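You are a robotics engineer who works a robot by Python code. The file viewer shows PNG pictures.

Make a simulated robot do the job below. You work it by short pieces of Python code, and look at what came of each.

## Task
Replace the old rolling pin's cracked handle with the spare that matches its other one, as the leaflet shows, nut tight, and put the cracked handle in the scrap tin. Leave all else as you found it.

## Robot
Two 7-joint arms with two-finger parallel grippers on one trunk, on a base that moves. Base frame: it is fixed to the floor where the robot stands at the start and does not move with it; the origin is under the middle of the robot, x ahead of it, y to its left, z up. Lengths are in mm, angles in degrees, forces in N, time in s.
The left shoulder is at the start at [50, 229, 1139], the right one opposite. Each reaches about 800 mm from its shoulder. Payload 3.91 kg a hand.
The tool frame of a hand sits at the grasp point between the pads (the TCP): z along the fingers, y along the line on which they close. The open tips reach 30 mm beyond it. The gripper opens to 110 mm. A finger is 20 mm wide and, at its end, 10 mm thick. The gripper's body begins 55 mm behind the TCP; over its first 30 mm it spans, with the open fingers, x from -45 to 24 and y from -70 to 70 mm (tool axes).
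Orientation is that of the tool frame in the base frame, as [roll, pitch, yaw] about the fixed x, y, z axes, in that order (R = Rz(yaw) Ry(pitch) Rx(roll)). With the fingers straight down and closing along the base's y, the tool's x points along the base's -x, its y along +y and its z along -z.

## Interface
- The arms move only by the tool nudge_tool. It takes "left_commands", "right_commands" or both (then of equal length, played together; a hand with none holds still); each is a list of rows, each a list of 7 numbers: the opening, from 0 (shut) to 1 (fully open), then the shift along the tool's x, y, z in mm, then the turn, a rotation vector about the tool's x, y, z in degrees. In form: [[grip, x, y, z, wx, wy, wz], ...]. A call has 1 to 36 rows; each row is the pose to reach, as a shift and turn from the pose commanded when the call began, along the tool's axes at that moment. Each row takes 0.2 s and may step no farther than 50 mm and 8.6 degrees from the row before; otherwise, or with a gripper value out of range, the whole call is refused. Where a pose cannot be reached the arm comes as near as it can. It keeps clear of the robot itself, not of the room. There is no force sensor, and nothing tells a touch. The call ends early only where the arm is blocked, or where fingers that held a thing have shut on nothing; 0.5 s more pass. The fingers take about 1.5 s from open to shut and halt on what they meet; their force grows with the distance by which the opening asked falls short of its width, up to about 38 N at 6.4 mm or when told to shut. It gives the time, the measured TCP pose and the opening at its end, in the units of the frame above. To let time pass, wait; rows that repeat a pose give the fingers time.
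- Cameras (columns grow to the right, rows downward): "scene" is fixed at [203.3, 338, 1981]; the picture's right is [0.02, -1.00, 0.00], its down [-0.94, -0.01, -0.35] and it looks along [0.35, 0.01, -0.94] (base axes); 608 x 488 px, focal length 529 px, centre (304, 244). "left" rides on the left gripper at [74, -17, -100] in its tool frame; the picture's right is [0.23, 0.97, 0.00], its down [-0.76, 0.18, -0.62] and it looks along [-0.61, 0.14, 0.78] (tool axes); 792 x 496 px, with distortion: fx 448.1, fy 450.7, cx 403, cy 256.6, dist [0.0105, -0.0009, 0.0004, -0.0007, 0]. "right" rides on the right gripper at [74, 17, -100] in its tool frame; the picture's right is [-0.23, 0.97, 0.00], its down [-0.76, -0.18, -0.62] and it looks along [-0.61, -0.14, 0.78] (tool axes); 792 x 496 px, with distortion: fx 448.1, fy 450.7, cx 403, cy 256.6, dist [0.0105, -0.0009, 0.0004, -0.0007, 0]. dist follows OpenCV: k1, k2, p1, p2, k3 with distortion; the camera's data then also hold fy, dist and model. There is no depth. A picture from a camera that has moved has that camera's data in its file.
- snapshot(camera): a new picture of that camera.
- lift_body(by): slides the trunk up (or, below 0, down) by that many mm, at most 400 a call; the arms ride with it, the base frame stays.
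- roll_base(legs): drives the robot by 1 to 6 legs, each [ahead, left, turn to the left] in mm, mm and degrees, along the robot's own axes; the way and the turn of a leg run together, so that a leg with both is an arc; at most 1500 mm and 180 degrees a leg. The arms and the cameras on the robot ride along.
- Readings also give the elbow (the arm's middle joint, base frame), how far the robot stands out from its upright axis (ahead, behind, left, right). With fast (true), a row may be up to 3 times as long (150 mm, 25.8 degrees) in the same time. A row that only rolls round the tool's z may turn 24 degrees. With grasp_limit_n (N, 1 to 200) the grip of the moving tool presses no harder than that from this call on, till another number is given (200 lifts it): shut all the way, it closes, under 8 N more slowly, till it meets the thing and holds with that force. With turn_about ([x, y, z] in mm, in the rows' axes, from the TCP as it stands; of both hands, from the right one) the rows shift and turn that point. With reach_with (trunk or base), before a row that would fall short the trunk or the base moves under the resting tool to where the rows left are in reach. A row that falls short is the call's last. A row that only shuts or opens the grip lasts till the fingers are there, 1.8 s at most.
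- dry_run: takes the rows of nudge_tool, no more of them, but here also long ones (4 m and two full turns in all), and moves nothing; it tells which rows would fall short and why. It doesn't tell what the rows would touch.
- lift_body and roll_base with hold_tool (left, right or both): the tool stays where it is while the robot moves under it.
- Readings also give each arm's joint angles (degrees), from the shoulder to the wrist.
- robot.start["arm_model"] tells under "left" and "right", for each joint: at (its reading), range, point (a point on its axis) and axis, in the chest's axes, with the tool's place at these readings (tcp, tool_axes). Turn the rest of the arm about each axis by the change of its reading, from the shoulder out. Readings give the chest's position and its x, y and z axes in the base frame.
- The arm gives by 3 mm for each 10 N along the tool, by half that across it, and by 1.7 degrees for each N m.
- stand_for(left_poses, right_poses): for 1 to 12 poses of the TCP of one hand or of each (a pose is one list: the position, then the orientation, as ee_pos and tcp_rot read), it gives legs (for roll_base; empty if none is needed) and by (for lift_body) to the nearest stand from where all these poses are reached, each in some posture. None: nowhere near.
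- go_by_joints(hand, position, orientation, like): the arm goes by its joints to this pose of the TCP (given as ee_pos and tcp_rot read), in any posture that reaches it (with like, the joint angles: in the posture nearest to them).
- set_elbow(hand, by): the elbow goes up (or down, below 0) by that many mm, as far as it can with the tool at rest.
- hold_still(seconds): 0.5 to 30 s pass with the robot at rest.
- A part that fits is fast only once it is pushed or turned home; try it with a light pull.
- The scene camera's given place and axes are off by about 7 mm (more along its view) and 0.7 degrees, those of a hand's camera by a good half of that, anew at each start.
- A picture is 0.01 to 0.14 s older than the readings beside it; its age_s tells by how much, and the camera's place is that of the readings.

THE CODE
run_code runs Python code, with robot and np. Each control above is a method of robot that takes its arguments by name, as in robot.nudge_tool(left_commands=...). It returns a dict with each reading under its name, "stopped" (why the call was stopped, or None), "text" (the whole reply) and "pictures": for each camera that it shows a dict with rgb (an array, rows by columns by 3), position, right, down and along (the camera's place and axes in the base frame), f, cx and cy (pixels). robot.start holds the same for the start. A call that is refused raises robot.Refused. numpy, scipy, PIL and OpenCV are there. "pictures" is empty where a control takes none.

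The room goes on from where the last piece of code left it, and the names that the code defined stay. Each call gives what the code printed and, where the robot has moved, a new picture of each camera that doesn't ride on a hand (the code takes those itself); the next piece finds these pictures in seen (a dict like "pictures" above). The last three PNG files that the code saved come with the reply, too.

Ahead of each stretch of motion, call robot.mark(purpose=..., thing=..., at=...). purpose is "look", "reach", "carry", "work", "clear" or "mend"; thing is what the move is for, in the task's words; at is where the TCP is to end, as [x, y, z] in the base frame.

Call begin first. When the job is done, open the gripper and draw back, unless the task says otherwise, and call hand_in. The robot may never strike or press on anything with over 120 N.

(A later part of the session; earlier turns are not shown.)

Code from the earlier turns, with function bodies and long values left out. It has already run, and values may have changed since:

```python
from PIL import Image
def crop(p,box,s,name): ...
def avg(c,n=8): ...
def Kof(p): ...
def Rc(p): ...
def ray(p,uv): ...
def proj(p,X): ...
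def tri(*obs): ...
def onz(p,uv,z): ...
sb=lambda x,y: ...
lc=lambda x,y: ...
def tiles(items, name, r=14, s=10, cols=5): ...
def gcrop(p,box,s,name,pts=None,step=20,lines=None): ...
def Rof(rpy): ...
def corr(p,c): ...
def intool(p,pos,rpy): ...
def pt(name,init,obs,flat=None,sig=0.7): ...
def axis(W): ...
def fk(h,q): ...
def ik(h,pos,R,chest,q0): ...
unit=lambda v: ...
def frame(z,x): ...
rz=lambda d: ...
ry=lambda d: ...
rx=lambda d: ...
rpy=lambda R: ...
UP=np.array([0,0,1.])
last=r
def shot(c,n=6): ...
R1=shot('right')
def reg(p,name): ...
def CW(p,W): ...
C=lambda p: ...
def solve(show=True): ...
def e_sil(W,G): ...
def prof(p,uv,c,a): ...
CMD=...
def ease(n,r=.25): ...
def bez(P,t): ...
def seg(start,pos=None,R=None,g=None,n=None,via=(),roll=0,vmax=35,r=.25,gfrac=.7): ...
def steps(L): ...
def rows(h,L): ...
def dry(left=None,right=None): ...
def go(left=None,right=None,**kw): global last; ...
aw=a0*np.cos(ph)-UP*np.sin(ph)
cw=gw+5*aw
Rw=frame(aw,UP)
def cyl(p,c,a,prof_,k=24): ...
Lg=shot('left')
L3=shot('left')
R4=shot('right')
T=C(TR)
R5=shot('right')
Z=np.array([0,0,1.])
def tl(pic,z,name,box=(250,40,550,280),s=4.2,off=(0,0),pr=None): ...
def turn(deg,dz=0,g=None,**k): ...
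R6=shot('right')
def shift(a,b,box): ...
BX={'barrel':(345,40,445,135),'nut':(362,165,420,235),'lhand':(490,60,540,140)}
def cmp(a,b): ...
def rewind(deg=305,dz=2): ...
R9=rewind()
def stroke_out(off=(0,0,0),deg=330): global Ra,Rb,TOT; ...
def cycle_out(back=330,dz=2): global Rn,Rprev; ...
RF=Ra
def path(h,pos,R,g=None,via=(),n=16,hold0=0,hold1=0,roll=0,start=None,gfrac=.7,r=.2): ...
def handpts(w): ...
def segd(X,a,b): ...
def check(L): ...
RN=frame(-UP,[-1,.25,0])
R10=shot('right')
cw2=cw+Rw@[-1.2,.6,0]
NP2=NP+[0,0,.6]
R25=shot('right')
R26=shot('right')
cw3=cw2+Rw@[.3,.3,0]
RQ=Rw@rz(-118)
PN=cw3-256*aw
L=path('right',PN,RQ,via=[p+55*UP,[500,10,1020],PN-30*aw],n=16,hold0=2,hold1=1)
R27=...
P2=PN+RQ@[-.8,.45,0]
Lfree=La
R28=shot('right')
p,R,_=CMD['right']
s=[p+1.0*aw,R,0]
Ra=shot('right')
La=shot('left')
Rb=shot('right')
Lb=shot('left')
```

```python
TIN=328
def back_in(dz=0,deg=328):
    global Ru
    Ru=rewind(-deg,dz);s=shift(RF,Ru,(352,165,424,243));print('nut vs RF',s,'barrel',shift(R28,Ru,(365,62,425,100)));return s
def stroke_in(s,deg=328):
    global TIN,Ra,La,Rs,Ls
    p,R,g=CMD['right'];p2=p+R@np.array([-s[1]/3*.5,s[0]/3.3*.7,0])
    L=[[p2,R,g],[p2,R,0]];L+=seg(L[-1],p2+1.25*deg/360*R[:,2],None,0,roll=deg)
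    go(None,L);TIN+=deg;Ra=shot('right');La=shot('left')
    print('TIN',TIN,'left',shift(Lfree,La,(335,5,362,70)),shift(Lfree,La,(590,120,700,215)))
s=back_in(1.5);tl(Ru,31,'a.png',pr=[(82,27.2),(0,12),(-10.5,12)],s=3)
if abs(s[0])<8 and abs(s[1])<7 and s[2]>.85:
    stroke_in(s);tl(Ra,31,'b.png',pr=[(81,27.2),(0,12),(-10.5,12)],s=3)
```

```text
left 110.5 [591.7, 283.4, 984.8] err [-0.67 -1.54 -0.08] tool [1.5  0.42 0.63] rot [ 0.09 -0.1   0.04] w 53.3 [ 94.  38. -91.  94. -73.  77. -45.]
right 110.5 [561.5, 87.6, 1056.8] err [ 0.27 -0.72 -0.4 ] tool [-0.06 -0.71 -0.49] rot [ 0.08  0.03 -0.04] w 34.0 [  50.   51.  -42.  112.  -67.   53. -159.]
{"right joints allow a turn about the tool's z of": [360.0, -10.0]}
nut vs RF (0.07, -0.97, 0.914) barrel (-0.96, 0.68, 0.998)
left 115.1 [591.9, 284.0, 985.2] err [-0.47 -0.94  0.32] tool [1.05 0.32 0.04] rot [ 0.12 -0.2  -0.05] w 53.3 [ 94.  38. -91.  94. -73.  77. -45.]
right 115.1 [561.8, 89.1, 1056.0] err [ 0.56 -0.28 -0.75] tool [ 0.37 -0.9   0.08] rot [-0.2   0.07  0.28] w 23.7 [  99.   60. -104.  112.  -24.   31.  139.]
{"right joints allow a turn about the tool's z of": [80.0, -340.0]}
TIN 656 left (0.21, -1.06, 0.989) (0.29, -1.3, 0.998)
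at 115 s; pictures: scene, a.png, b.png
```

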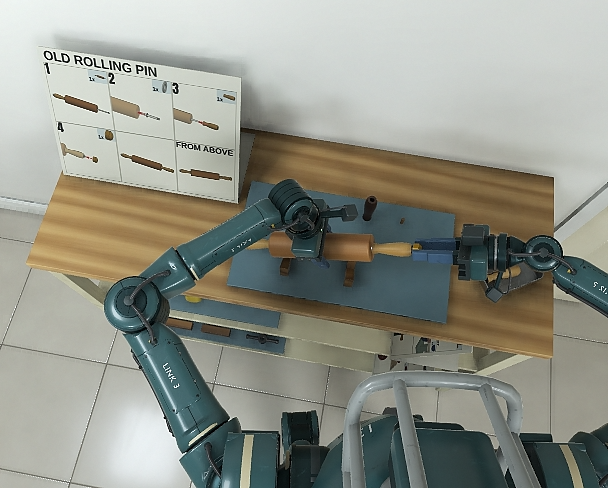

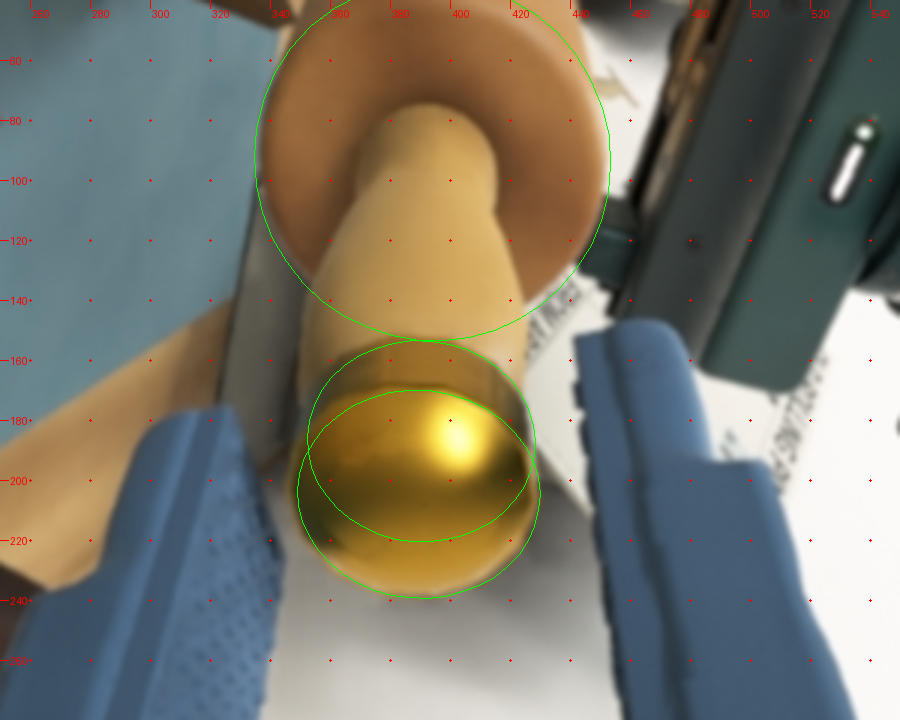

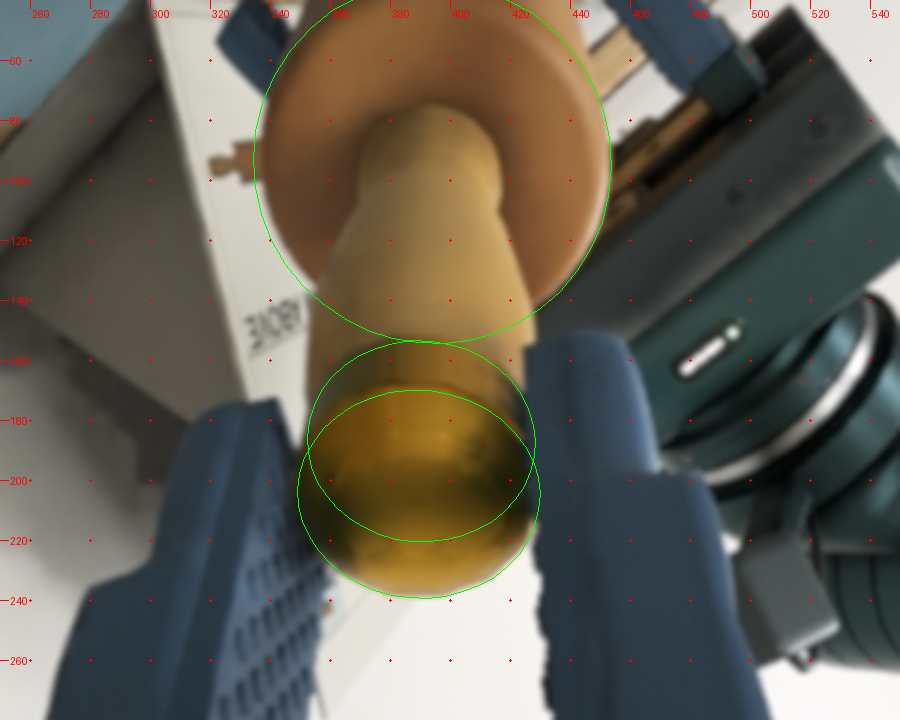

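```python
U=[R28,Ru];A_=[Rb,Ra]
s=back_in(0);U.append(Ru);tl(Ru,31,'a.png',pr=[(81,27.2),(0,12),(-10.5,12)],s=3)
if abs(s[0])<8 and abs(s[1])<7 and s[2]>.85:
    stroke_in(s);A_.append(Ra);tl(Ra,31,'b.png',pr=[(80,27.2),(0,12),(-10.5,12)],s=3)
print((CMD['right'][0]-cw)@Rw)
```

```text
left 119.5 [592.0, 284.0, 985.4] err [-0.37 -0.94  0.52] tool [ 1.1   0.22 -0.16] rot [ 0.12 -0.1  -0.05] w 53.3 [ 94.  38. -91.  94. -73.  77. -45.]
right 119.5 [561.7, 88.8, 1055.7] err [ 0.46 -0.58 -1.05] tool [ 0.07 -1.27 -0.11] rot [-0.12  0.07  0.05] w 33.5 [  50.   51.  -43.  112.  -67.   53. -159.]
{"right joints allow a turn about the tool's z of": [360.0, -10.0]}
nut vs RF (2.75, -0.04, 0.925) barrel (0.83, 2.66, 0.998)
left 123.9 [592.1, 284.1, 985.2] err [-0.27 -0.84  0.32] tool [ 0.93  0.14 -0.01] rot [ 0.05 -0.1  -0.15] w 53.3 [ 94.  38. -91.  94. -73.  77. -45.]
right 123.9 [561.2, 89.6, 1057.0] err [ 0.04 -1.05  0.16] tool [ 0.08 -0.27 -1.02] rot [-0.02  0.02  0.32] w 23.4 [  98.   60. -102.  112.  -26.   32.  141.]
{"right joints allow a turn about the tool's z of": [80.0, -340.0]}
TIN 984 left (0.16, -0.6, 0.994) (-0.22, -0.58, 0.998)
[   0.32    0.97 -214.52]
at 124 s; pictures: scene, a.png, b.png
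```

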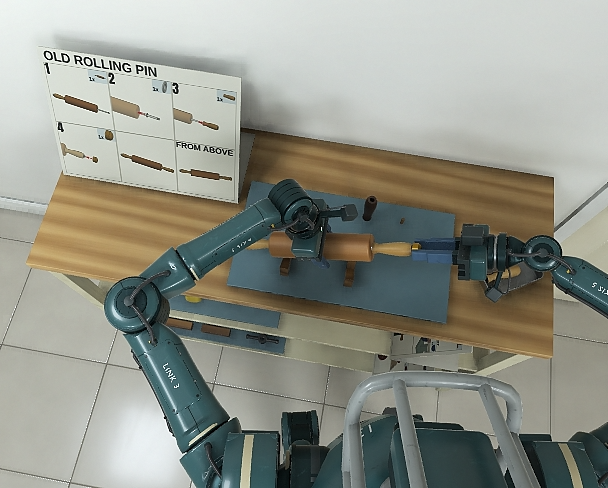

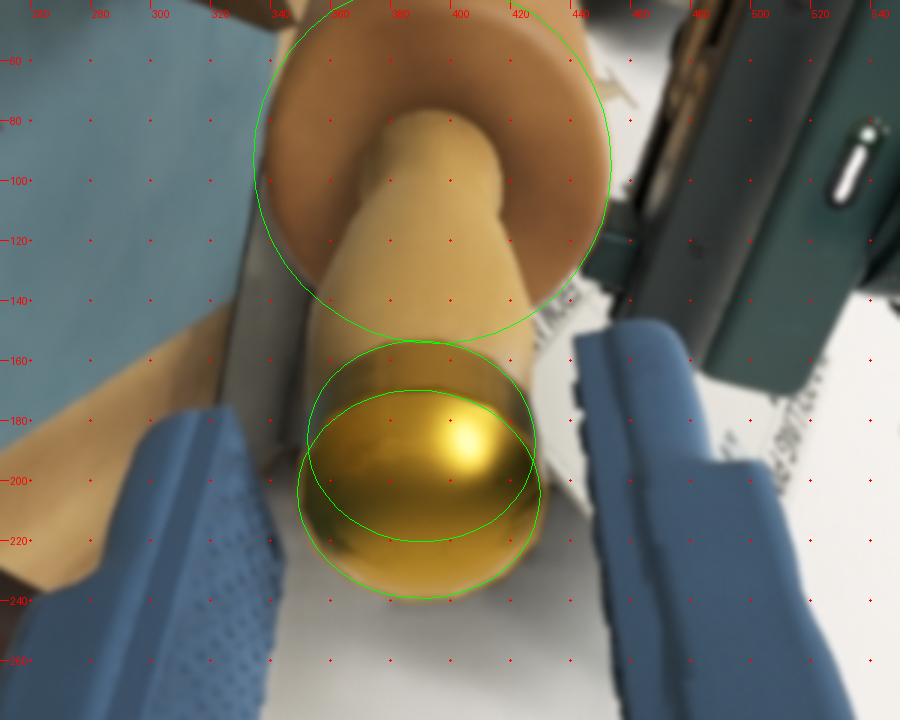

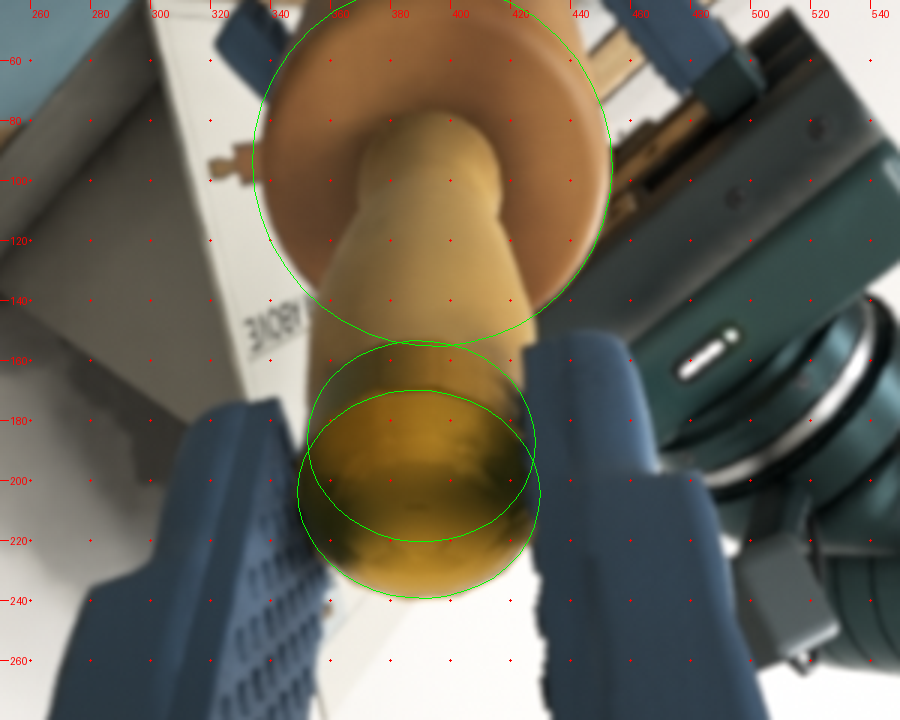

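```python
s=back_in(0);U.append(Ru);tl(Ru,31,'a.png',pr=[(80,27.2),(0,12),(-10.5,12)],s=3)
if abs(s[0])<8 and abs(s[1])<7 and s[2]>.85:
    stroke_in(s);A_.append(Ra);tl(Ra,31,'b.png',pr=[(79,27.2),(0,12),(-10.5,12)],s=3)
print((CMD['right'][0]-cw)@Rw)
gcrop(La,(0,0,792,496),1.2,'c.png',step=50)
```

```text
left 128.2 [592.0, 283.9, 985.4] err [-0.37 -1.04  0.52] tool [ 1.2   0.2  -0.12] rot [ 0.12 -0.1  -0.05] w 53.3 [ 94.  38. -91.  94. -73.  77. -45.]
right 128.2 [560.7, 89.6, 1057.4] err [-0.46 -1.05  0.56] tool [ 0.19  0.27 -1.23] rot [-0.17  0.12 -0.07] w 34.2 [  50.   51.  -42.  112.  -68.   53. -158.]
{"right joints allow a turn about the tool's z of": [360.0, -20.0]}
nut vs RF (-0.14, 0.4, 0.915) barrel (-1.27, 3.62, 0.998)
left 132.9 [591.9, 283.8, 985.4] err [-0.47 -1.14  0.52] tool [ 1.3   0.29 -0.08] rot [ 0.12 -0.1  -0.05] w 53.3 [ 95.  38. -92.  94. -72.  76. -45.]
right 132.9 [559.9, 90.8, 1055.9] err [-1.51 -0.9  -0.56] tool [ 1.46  0.71 -0.86] rot [ 0.05  0.04 -0.06] w 23.4 [  97.   60. -102.  112.  -27.   31.  141.]
{"right joints allow a turn about the tool's z of": [80.0, -340.0]}
TIN 1312 left (-0.08, 0.44, 0.988) (-0.07, -0.71, 0.999)
[   0.33    1.04 -213.38]
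at 133 s; pictures: scene, a.png, b.png, c.png
```

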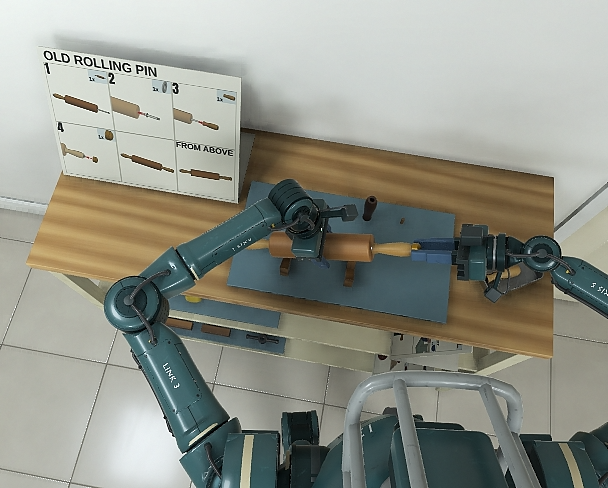

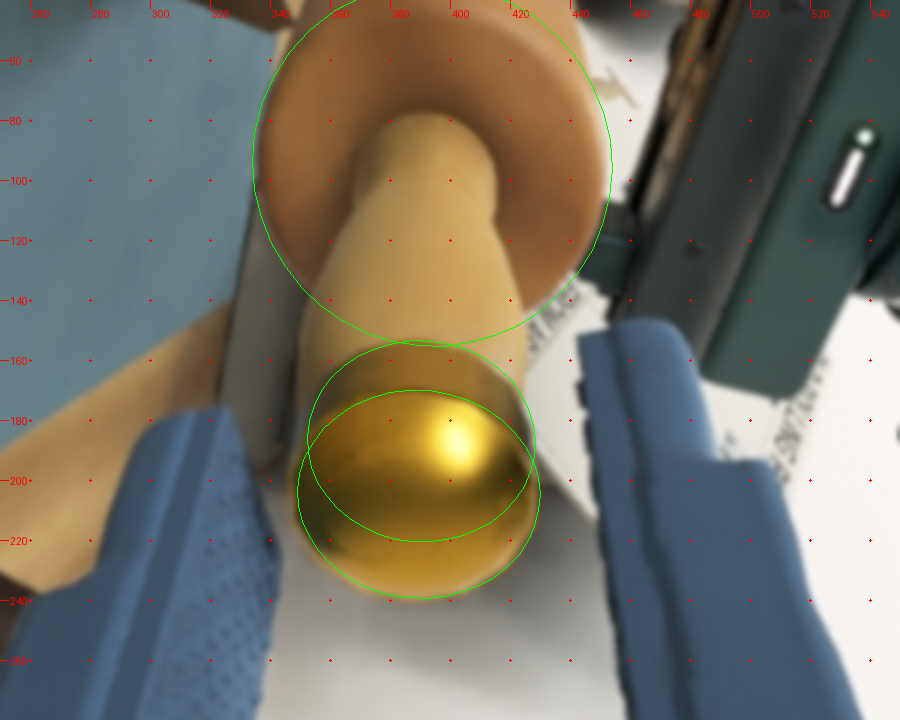

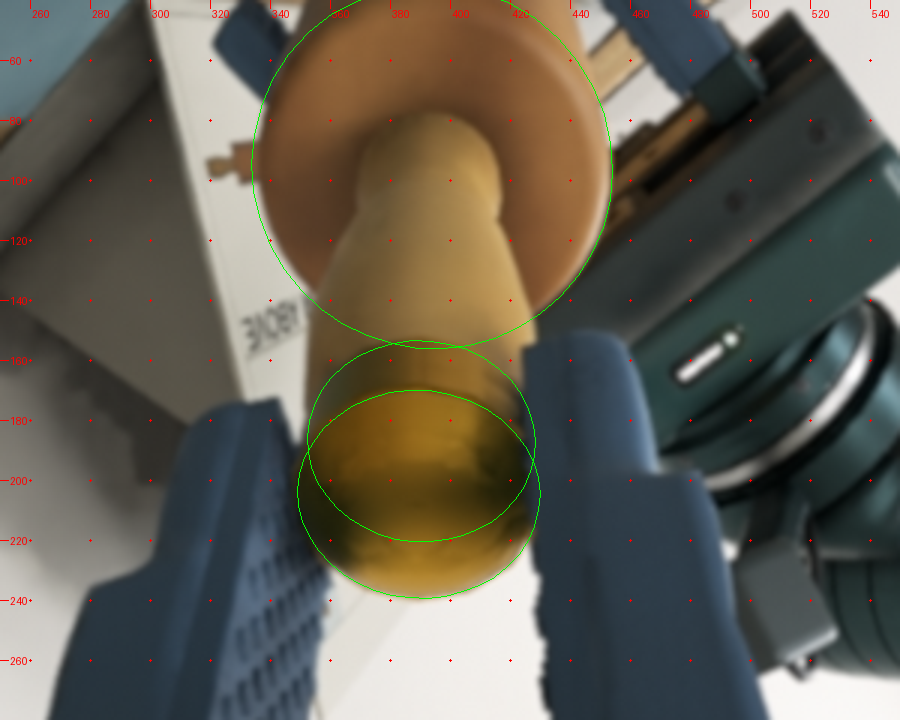

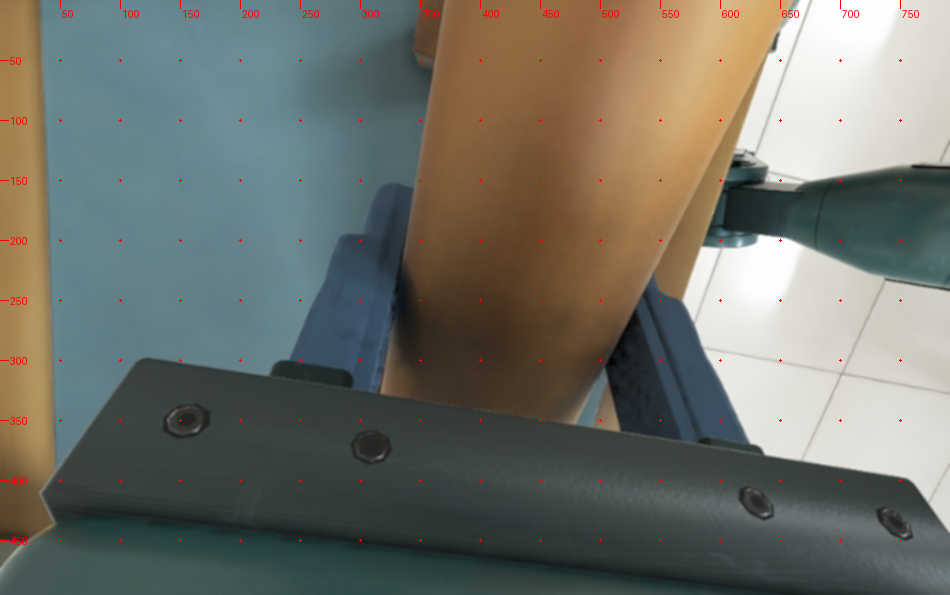

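```python
s=back_in(0);U.append(Ru);L00=shot('left')
def gauge():
    La=shot('left');a=shift(L00,La,(590,120,700,215));b=shift(L00,La,(335,5,362,70));g=shift(L00,La,(390,40,560,180));print('TIN',TIN,'far',a,'near',b,'grain',g);return a[0]
if abs(s[0])<8 and abs(s[1])<7 and s[2]>.85:
    stroke_in(s,120);gauge();F=[Ra]
    tl(Ru,31,'a.png',pr=[(79,27.2),(0,12),(-10.5,12)],s=3);tl(Ra,31,'b.png',pr=[(78,27.2),(0,12),(-10.5,12)],s=3)
```

```text
left 137.2 [591.9, 283.9, 985.3] err [-0.47 -1.04  0.42] tool [ 1.18  0.3  -0.02] rot [ 0.12 -0.1  -0.05] w 53.3 [ 95.  38. -92.  94. -72.  76. -45.]
right 137.2 [560.0, 90.8, 1056.0] err [-1.41 -0.9  -0.46] tool [ 1.48 -0.13 -0.88] rot [ 0.06 -0.13  0.03] w 34.6 [  50.   51.  -43.  112.  -68.   53. -158.]
{"right joints allow a turn about the tool's z of": [360.0, -20.0]}
nut vs RF (0.4, 0.25, 0.913) barrel (-0.71, 3.68, 0.998)
left 139.6 [591.9, 283.6, 985.4] err [-0.47 -1.34  0.52] tool [ 1.49  0.26 -0.01] rot [-0.18  0.1  -0.05] w 53.3 [ 95.  38. -92.  93. -72.  77. -46.]
right 139.6 [559.9, 91.0, 1055.8] err [-1.57 -1.12 -0.6 ] tool [-1.07 -1.34 -1.06] rot [ 0.08 -0.12 -0.16] w 23.3 [ 63.  56. -59. 112. -58.  44. -44.]
{"right joints allow a turn about the tool's z of": [280.0, -140.0]}
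TIN 1432 left (-0.46, 1.41, 0.977) (-2.51, -0.63, 0.998)
TIN 1432 far (-2.77, 0.16, 0.998) near (-0.52, 1.69, 0.981) grain (-0.17, 0.11, 0.999)
at 140 s; pictures: scene, a.png, b.png
```

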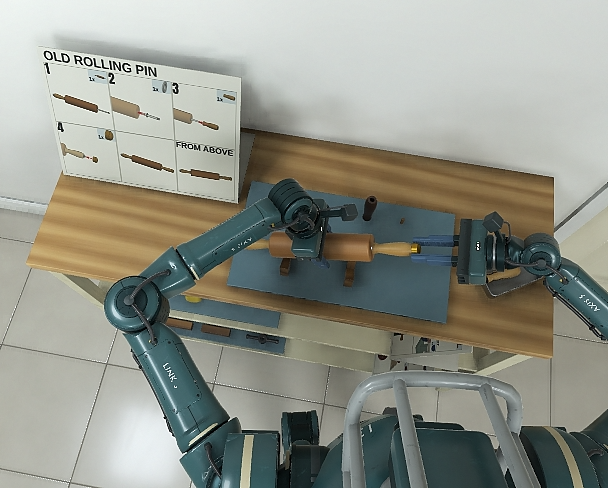

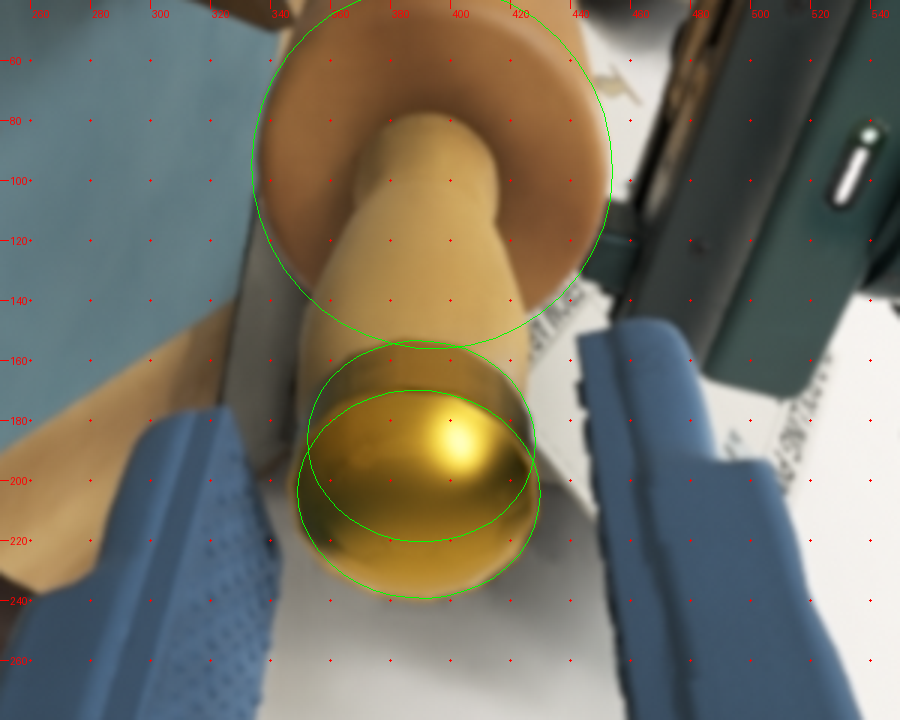

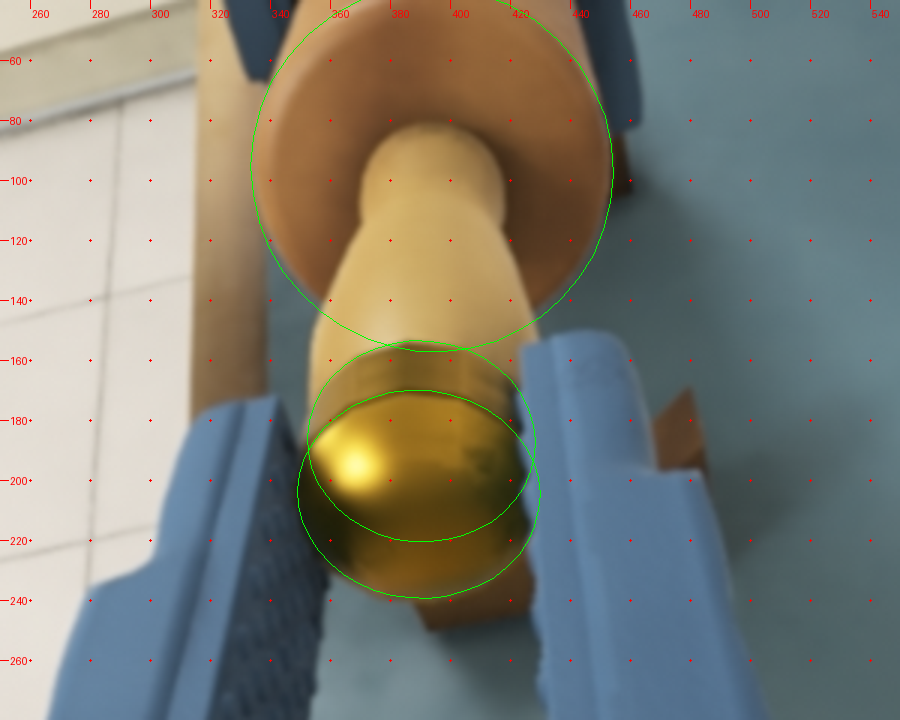

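```python
turn(25,.08,n=4);TIN+=25;gauge();F.append(shot('right'))
tiles([(p,(390,195),str(i)) for i,p in enumerate([Ru]+F)],'a.png',r=55,s=4.2,cols=3) if False else None
def strip(Ps,name,box=(335,135,445,250),s=4):
    ims=[Image.fromarray(p['rgb']).crop(box).resize(((box[2]-box[0])*s,(box[3]-box[1])*s),Image.BICUBIC) for p in Ps]
    o=Image.new('RGB',(sum(i.width for i in ims),ims[0].height))
    for k,i in enumerate(ims):o.paste(i,(k*i.width,0))
    o.save(name)
strip([Ru]+F,'a.png')
```

```text
left 140.8 [591.7, 283.5, 985.5] err [-0.67 -1.44  0.62] tool [ 1.64  0.44 -0.06] rot [-0.11 -0.2   0.04] w 53.3 [ 95.  38. -92.  93. -72.  77. -45.]
right 140.8 [559.9, 91.1, 1056.2] err [-1.58 -1.09 -0.17] tool [-1.18 -0.96 -1.19] rot [-0.06 -0.01 -0.32] w 23.8 [ 66.  57. -63. 112. -55.  42. -20.]
{"right joints allow a turn about the tool's z of": [260.0, -160.0]}
TIN 1457 far (-1.47, -1.64, 0.999) near (-0.5, 1.26, 0.968) grain (0.26, -0.02, 1.0)
at 141 s; pictures: scene, a.png
```

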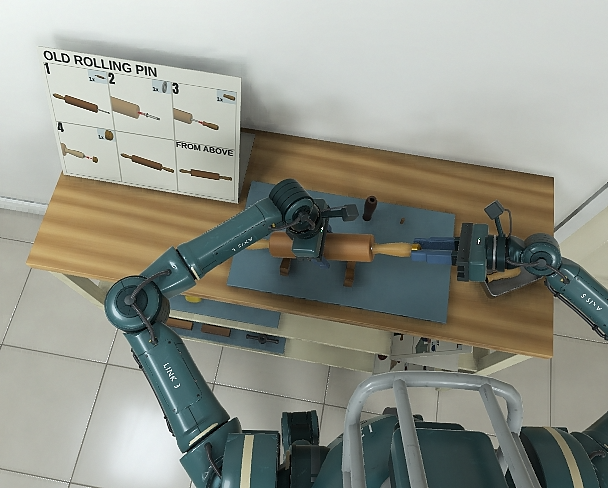

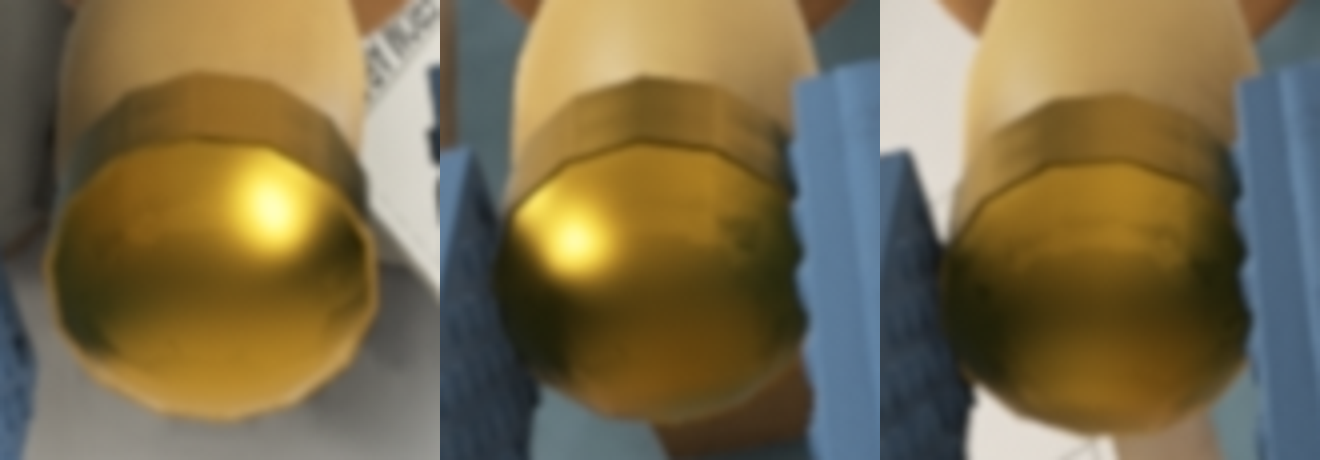

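```python
from scipy.ndimage import map_coordinates, gaussian_filter
from scipy.optimize import minimize
def polyfit(p,N=14,verbose=False):
    I=p['rgb'].astype(float);gx=[gaussian_filter(I[...,k],.8,order=(0,1)) for k in range(3)];gy=[gaussian_filter(I[...,k],.8,order=(1,0)) for k in range(3)]
    arcs=[(31,np.radians(np.arange(-52,52,1.))),(20.6,np.radians(np.arange(-52,52,1.))),(20.6,np.radians(np.arange(135,235,1.)))]
    def curve(x,ph_,k):
        z,t=arcs[k];w=2*np.pi/N;r=12.3*np.cos(w/2)/np.cos((t-np.radians(ph_))%w-w/2)
        return proj(T,np.c_[x[0]+r*np.cos(t),x[1]+r*np.sin(t),z+0*t])
    def sc(uv):
        d=np.gradient(uv,axis=0);d/=np.linalg.norm(d,axis=1)[:,None];c_=[uv[:,1]-.5,uv[:,0]-.5]
        g=np.sqrt(sum((map_coordinates(gx[k],c_,order=1)*d[:,1]-map_coordinates(gy[k],c_,order=1)*d[:,0])**2 for k in range(3)));return np.log(g+1).mean()
    phs=np.arange(0,360/N,1.0);S=[]
    for f in phs:
        best=-1
        for y in(-1,-.5,0,.5,1):
            tot=0
            for k in range(3):
                uv=curve([0,y],f,k);tot+=max(sc(uv+[0,dv]) for dv in np.arange(-4,8,.5))
            best=max(best,tot)
        S.append(best)
    S=np.array(S);a=np.angle(((S-S.mean())*np.exp(1j*np.radians(phs*N))).sum());return round(np.degrees(a)/N%(360/N),1),round(S.max()-S.min(),3)
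print([(N,polyfit(R25,N)) for N in(12,14,16)])
for n_,p in[('R4',R4),('R5',R5),('R6',R6),('R9',R9),('RF',RF),('R10',R10),('R26',R26),('R28',R28),('A0',A_[0]),('U1',U[1]),('A1',A_[1]),('U2',U[2]),('A2',A_[2]),('U3',U[3]),('A3',A_[3]),('U4',U[4]),('F0',F[0]),('F1',F[1])]:print(n_,polyfit(p))
```

```text
[(12, (np.float64(12.2), np.float64(0.209))), (14, (np.float64(9.6), np.float64(0.205))), (16, (np.float64(9.2), np.float64(0.06)))]
R4 (np.float64(8.7), np.float64(0.268))
R5 (np.float64(8.9), np.float64(0.237))
R6 (np.float64(23.5), np.float64(0.232))
R9 (np.float64(7.2), np.float64(0.14))
RF (np.float64(12.9), np.float64(0.252))
R10 (np.float64(8.5), np.float64(0.138))
R26 (np.float64(8.4), np.float64(0.185))
R28 (np.float64(9.8), np.float64(0.237))
A0 (np.float64(8.3), np.float64(0.277))
U1 (np.float64(4.0), np.float64(0.177))
A1 (np.float64(3.4), np.float64(0.228))
U2 (np.float64(21.6), np.float64(0.226))
A2 (np.float64(19.8), np.float64(0.096))
U3 (np.float64(13.5), np.float64(0.2))
A3 (np.float64(12.7), np.float64(0.186))
U4 (np.float64(7.1), np.float64(0.229))
F0 (np.float64(8.4), np.float64(0.278))
F1 (np.float64(21.4), np.float64(0.183))
at 141 s; pictures: none, as the robot has not moved
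```

```python
PH=[8.4,21.4]
def tighten(d=20,n=4):
    global TIN
    turn(d,0,n=n);TIN+=d;gauge();F.append(shot('right'));f=polyfit(F[-1]);adv=(f[0]-PH[-1]+d+3)%(360/14)-3;PH.append(f[0]);print('phase',f,'nut turned',adv);return adv
tighten();strip(F[-3:],'a.png')
```

```text
left 142.0 [592.0, 283.9, 985.6] err [-0.37 -1.04  0.72] tool [ 1.26  0.2  -0.31] rot [-0.08  0.1  -0.05] w 53.3 [ 94.  38. -92.  93. -72.  76. -46.]
right 142.0 [561.7, 91.7, 1057.5] err [ 0.22 -0.49  1.13] tool [ 0.83 -0.46 -0.81] rot [-0.11 -0.19 -0.25] w 23.4 [ 69.  58. -67. 112. -53.  41.  -2.]
{"right joints allow a turn about the tool's z of": [240.0, -180.0]}
TIN 1477 far (-1.39, -0.37, 0.998) near (-0.24, 0.67, 0.988) grain (-0.18, 0.02, 0.999)
phase (np.float64(1.6), np.float64(0.237)) nut turned 0.20000000000000284
at 142 s; pictures: scene, a.png
```

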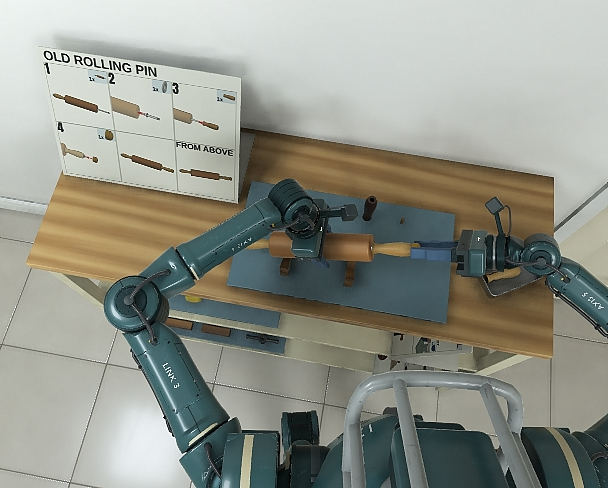

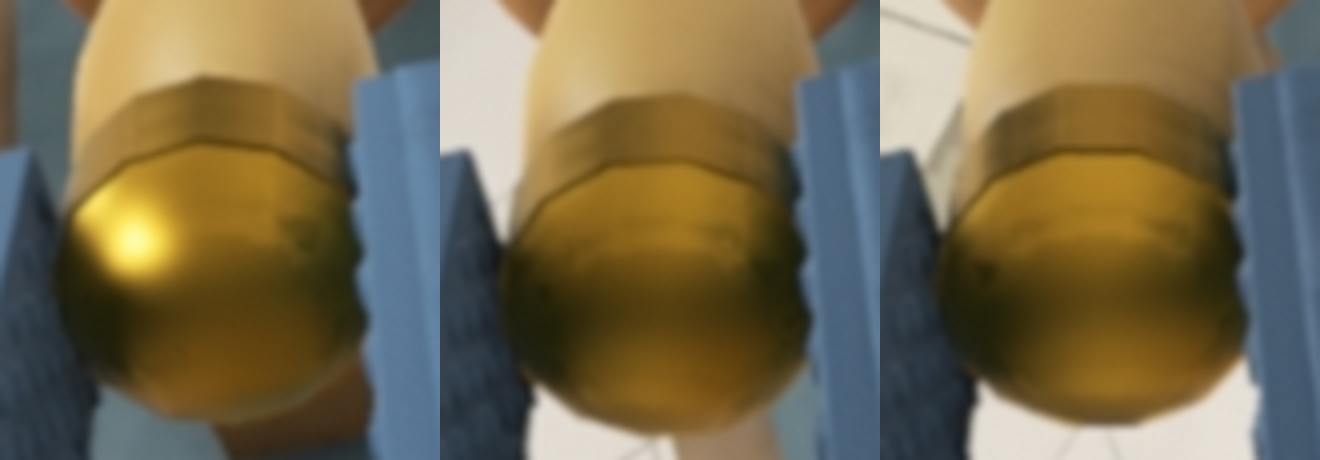

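```python
p,R,_=CMD['right']
RV=Rw@ry(-52);cam=cw-184*aw+190*Rw[:,0]+10*Rw[:,1];PV=cam-RV@T['position'];print(PV,T['position'])
s=[p,R,.45]
L=[s]+path('right',PV,RV,.8,via=[p-45*aw,PV-45*aw],n=13,hold0=2,hold1=0,start=s)
print([round(segd(a+handpts(110*g)@Q.T,cw-100*aw,cw-186*aw)-13) for a,Q,g in L])
lc_=CMD['left'][0]+handpts(53)*[1,-1,1]@CMD['left'][1].T
from scipy.spatial.distance import cdist
print(cdist(lc_,PV+handpts(88)@RV.T).min());dry(None,L)
```

```text
[ 559.86  148.62 1114.71] [ 68.69  19.45 -93.27]
steps (np.float64(12.443691922506193), np.float64(7.323634868292961))
[13, 15, 17, 18, 19, 20, 19, 20, 22, 27, 33, 38, 42, 43]
59.38389836609101
every row is in reach
at 142 s; pictures: scene
```

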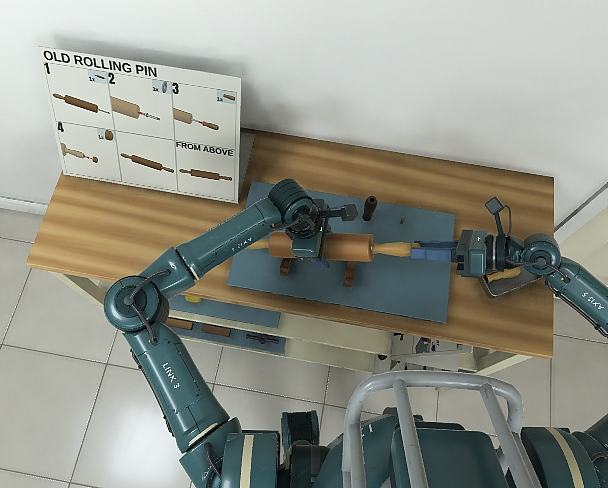

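```python
robot.mark(purpose="clear",thing="nut",at=PV.round().tolist())
go(None,L);R30=shot('right',12);L30=shot('left')
gcrop(R30,(280,40,520,340),3.4,'a.png',lines=cyl(C(R30),cw3,aw,[(-105,27.2),(-183,12),(-193.5,12)],40))
gcrop(R30,(345,235,455,325),11,'b.png',step=10)
gcrop(R1,(398,118,458,180),14,'c.png',step=10)
print(shift(L3,L30,(390,40,560,180)),shift(Lg,L30,(390,40,560,180)))
```

```text
left 145.7 [592.3, 283.7, 985.7] err [-0.07 -1.24  0.82] tool [ 1.44 -0.12 -0.35] rot [ 0.45 -0.1  -0.15] w 53.3 [ 95.  38. -92.  94. -73.  76. -45.]
right 145.7 [560.2, 147.7, 1115.4] err [ 0.34 -0.92  0.69] tool [-0.6   0.48 -0.92] rot [-0.11 -0.    0.04] w 87.3 [103.  27. -79.  95. -73.  88. -10.]
{"right joints allow a turn about the tool's z of": [220.0, -160.0]}
(1.24, 0.98, 0.999) (-27.63, 8.11, 0.88)
at 146 s; pictures: scene, a.png, b.png, c.png
```

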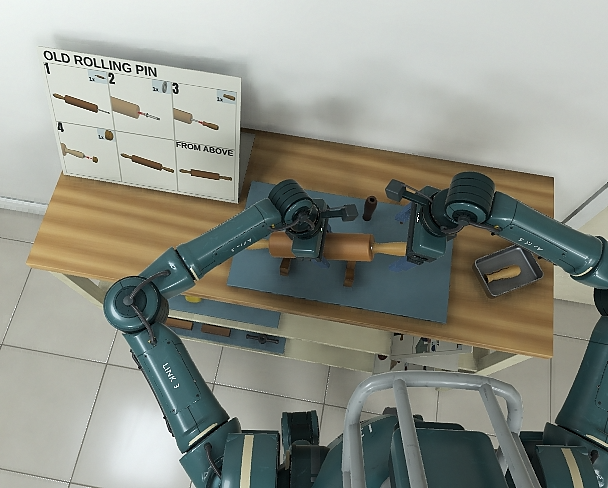

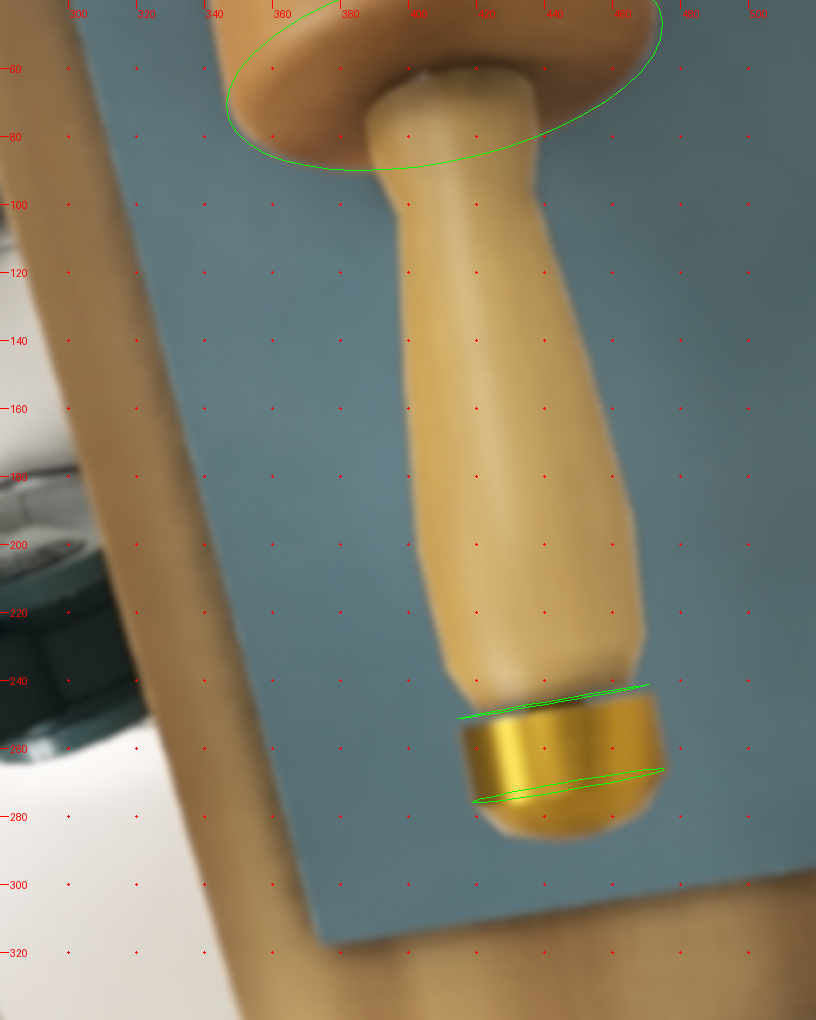

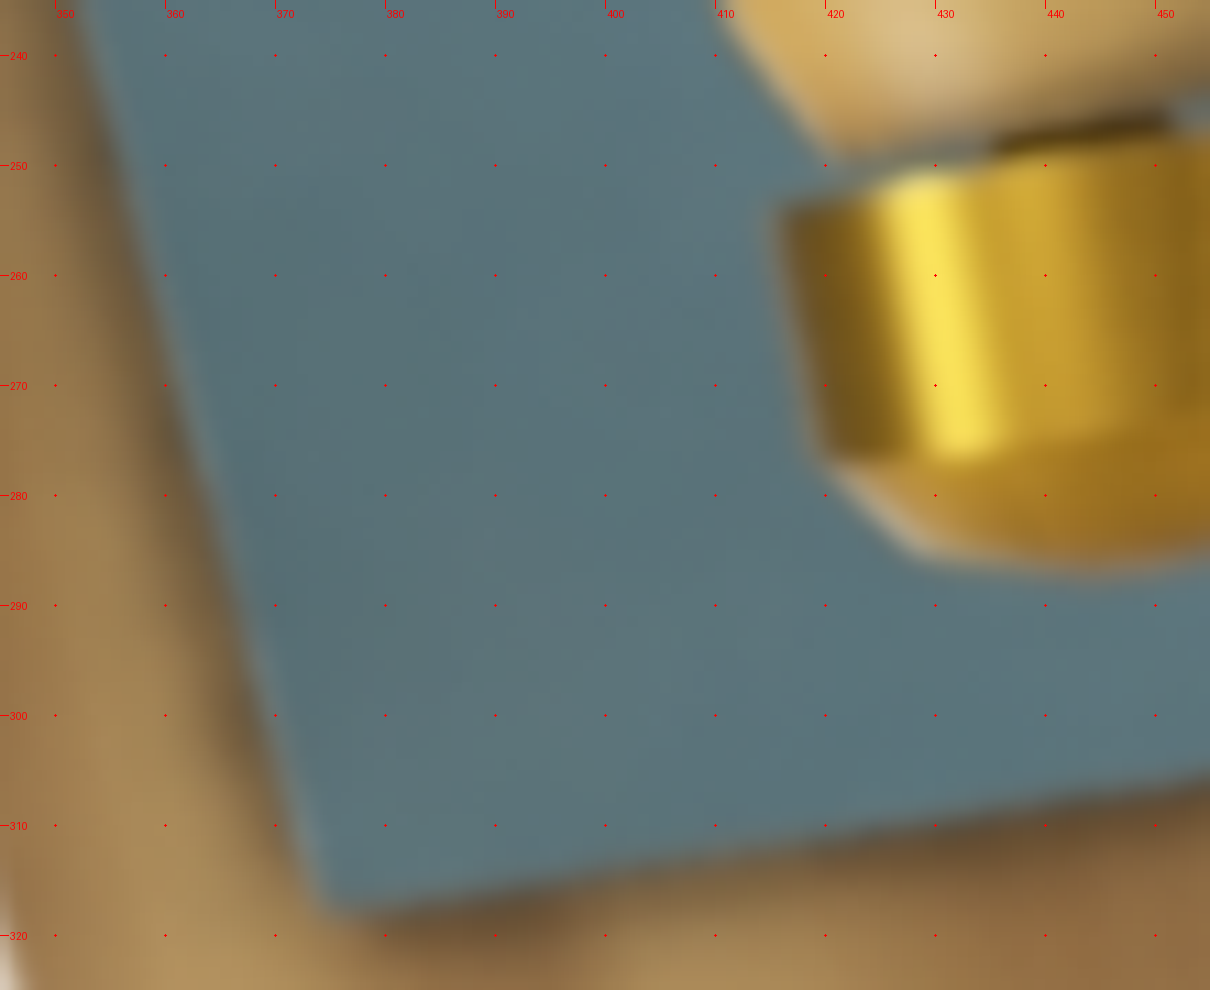

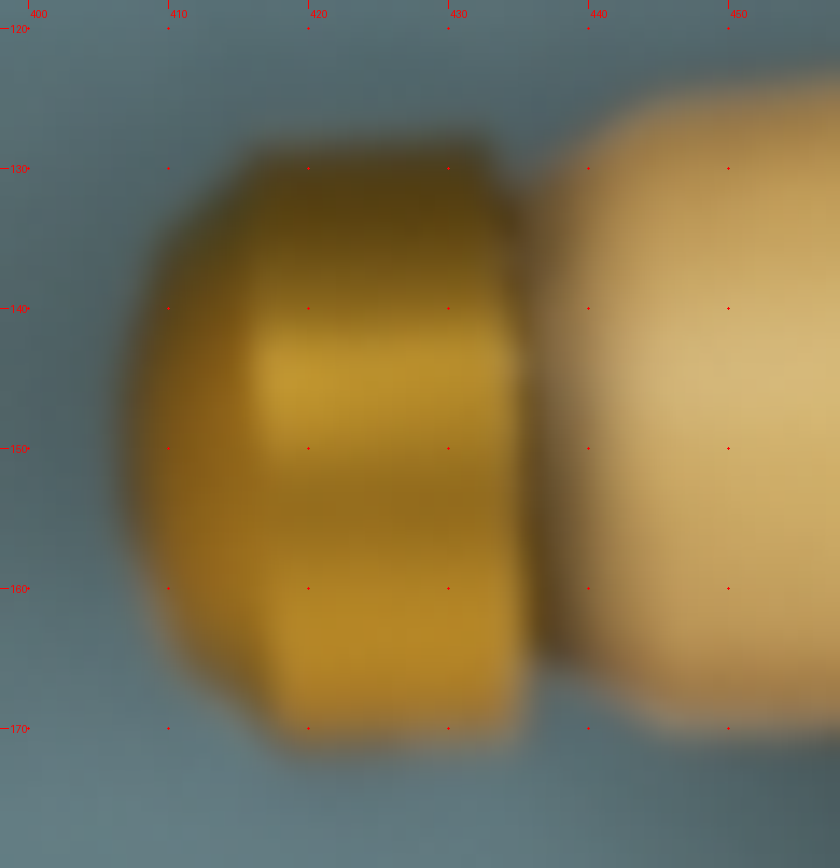

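```python
def edgepts(p,poly,step=1.5,w=3.5):
    I=p['rgb'].astype(float);Ch=gaussian_filter(I[...,0]-I[...,2],.5);out=[]
    poly=np.array(poly,float)
    for a,b in zip(poly[:-1],poly[1:]):
        d=b-a;l=np.linalg.norm(d);d/=l;n_=np.array([-d[1],d[0]])
        for t in np.arange(1.5,l-1,step):
            c_=a+t*d;ts=np.arange(-w,w+.01,.1);P=c_+np.outer(ts,n_)
            v=map_coordinates(Ch,[P[:,1]-.5,P[:,0]-.5],order=3);g=np.abs(np.gradient(v));k=g.argmax()
            if 3<k<len(ts)-4:out.append(P[k])
    return np.array(out)
E1={'bar':np.vstack([edgepts(R1,[(559,117),(562,105),(567,96),(574,91),(582,89.5),(600,88.3)]),edgepts(R1,[(559,166),(562,177),(567,185)]),edgepts(R1,[(680,83),(780,76.5)],8),edgepts(R1,[(705,181.5),(780,177.7)],8)]),
'han':np.vstack([edgepts(R1,[(437,130),(445,124.5),(470,121.5),(546,126),(556,122.5)]),edgepts(R1,[(439,166),(446,170),(470,170.5)])]),
'nut':np.vstack([edgepts(R1,[(433,127.8),(416,128.3),(409.5,135.5),(406.5,150),(410,164.5),(417.5,171.3),(435,171)])])}
E2={'bar':np.vstack([edgepts(R30,[(337,3),(346,68),(350,79),(360,86),(375,89),(388,89)]),edgepts(R30,[(441,78),(455,70),(467,60),(472,48),(470,36)])]),
'han':np.vstack([edgepts(R30,[(392,92),(397,104),(402.5,203),(411.5,238),(420,249)]),edgepts(R30,[(438.5,84),(437.5,98),(466,191),(470,226),(465,241)])]),
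'nut':np.vstack([edgepts(R30,[(415,254),(419,277),(428,285.5),(445,287),(462,283),(470,279),(476,267),(472.5,244)])])}
gcrop(R1,(395,75,615,195),6.4,'a.png',step=10,pts=np.vstack(list(E1.values())))
gcrop(R30,(320,0,500,300),4,'b.png',pts=np.vstack(list(E2.values())))
gcrop(R30,(400,215,490,295),11,'c.png',step=10)
```

```text
at 146 s; pictures: a.png, b.png, c.png
```

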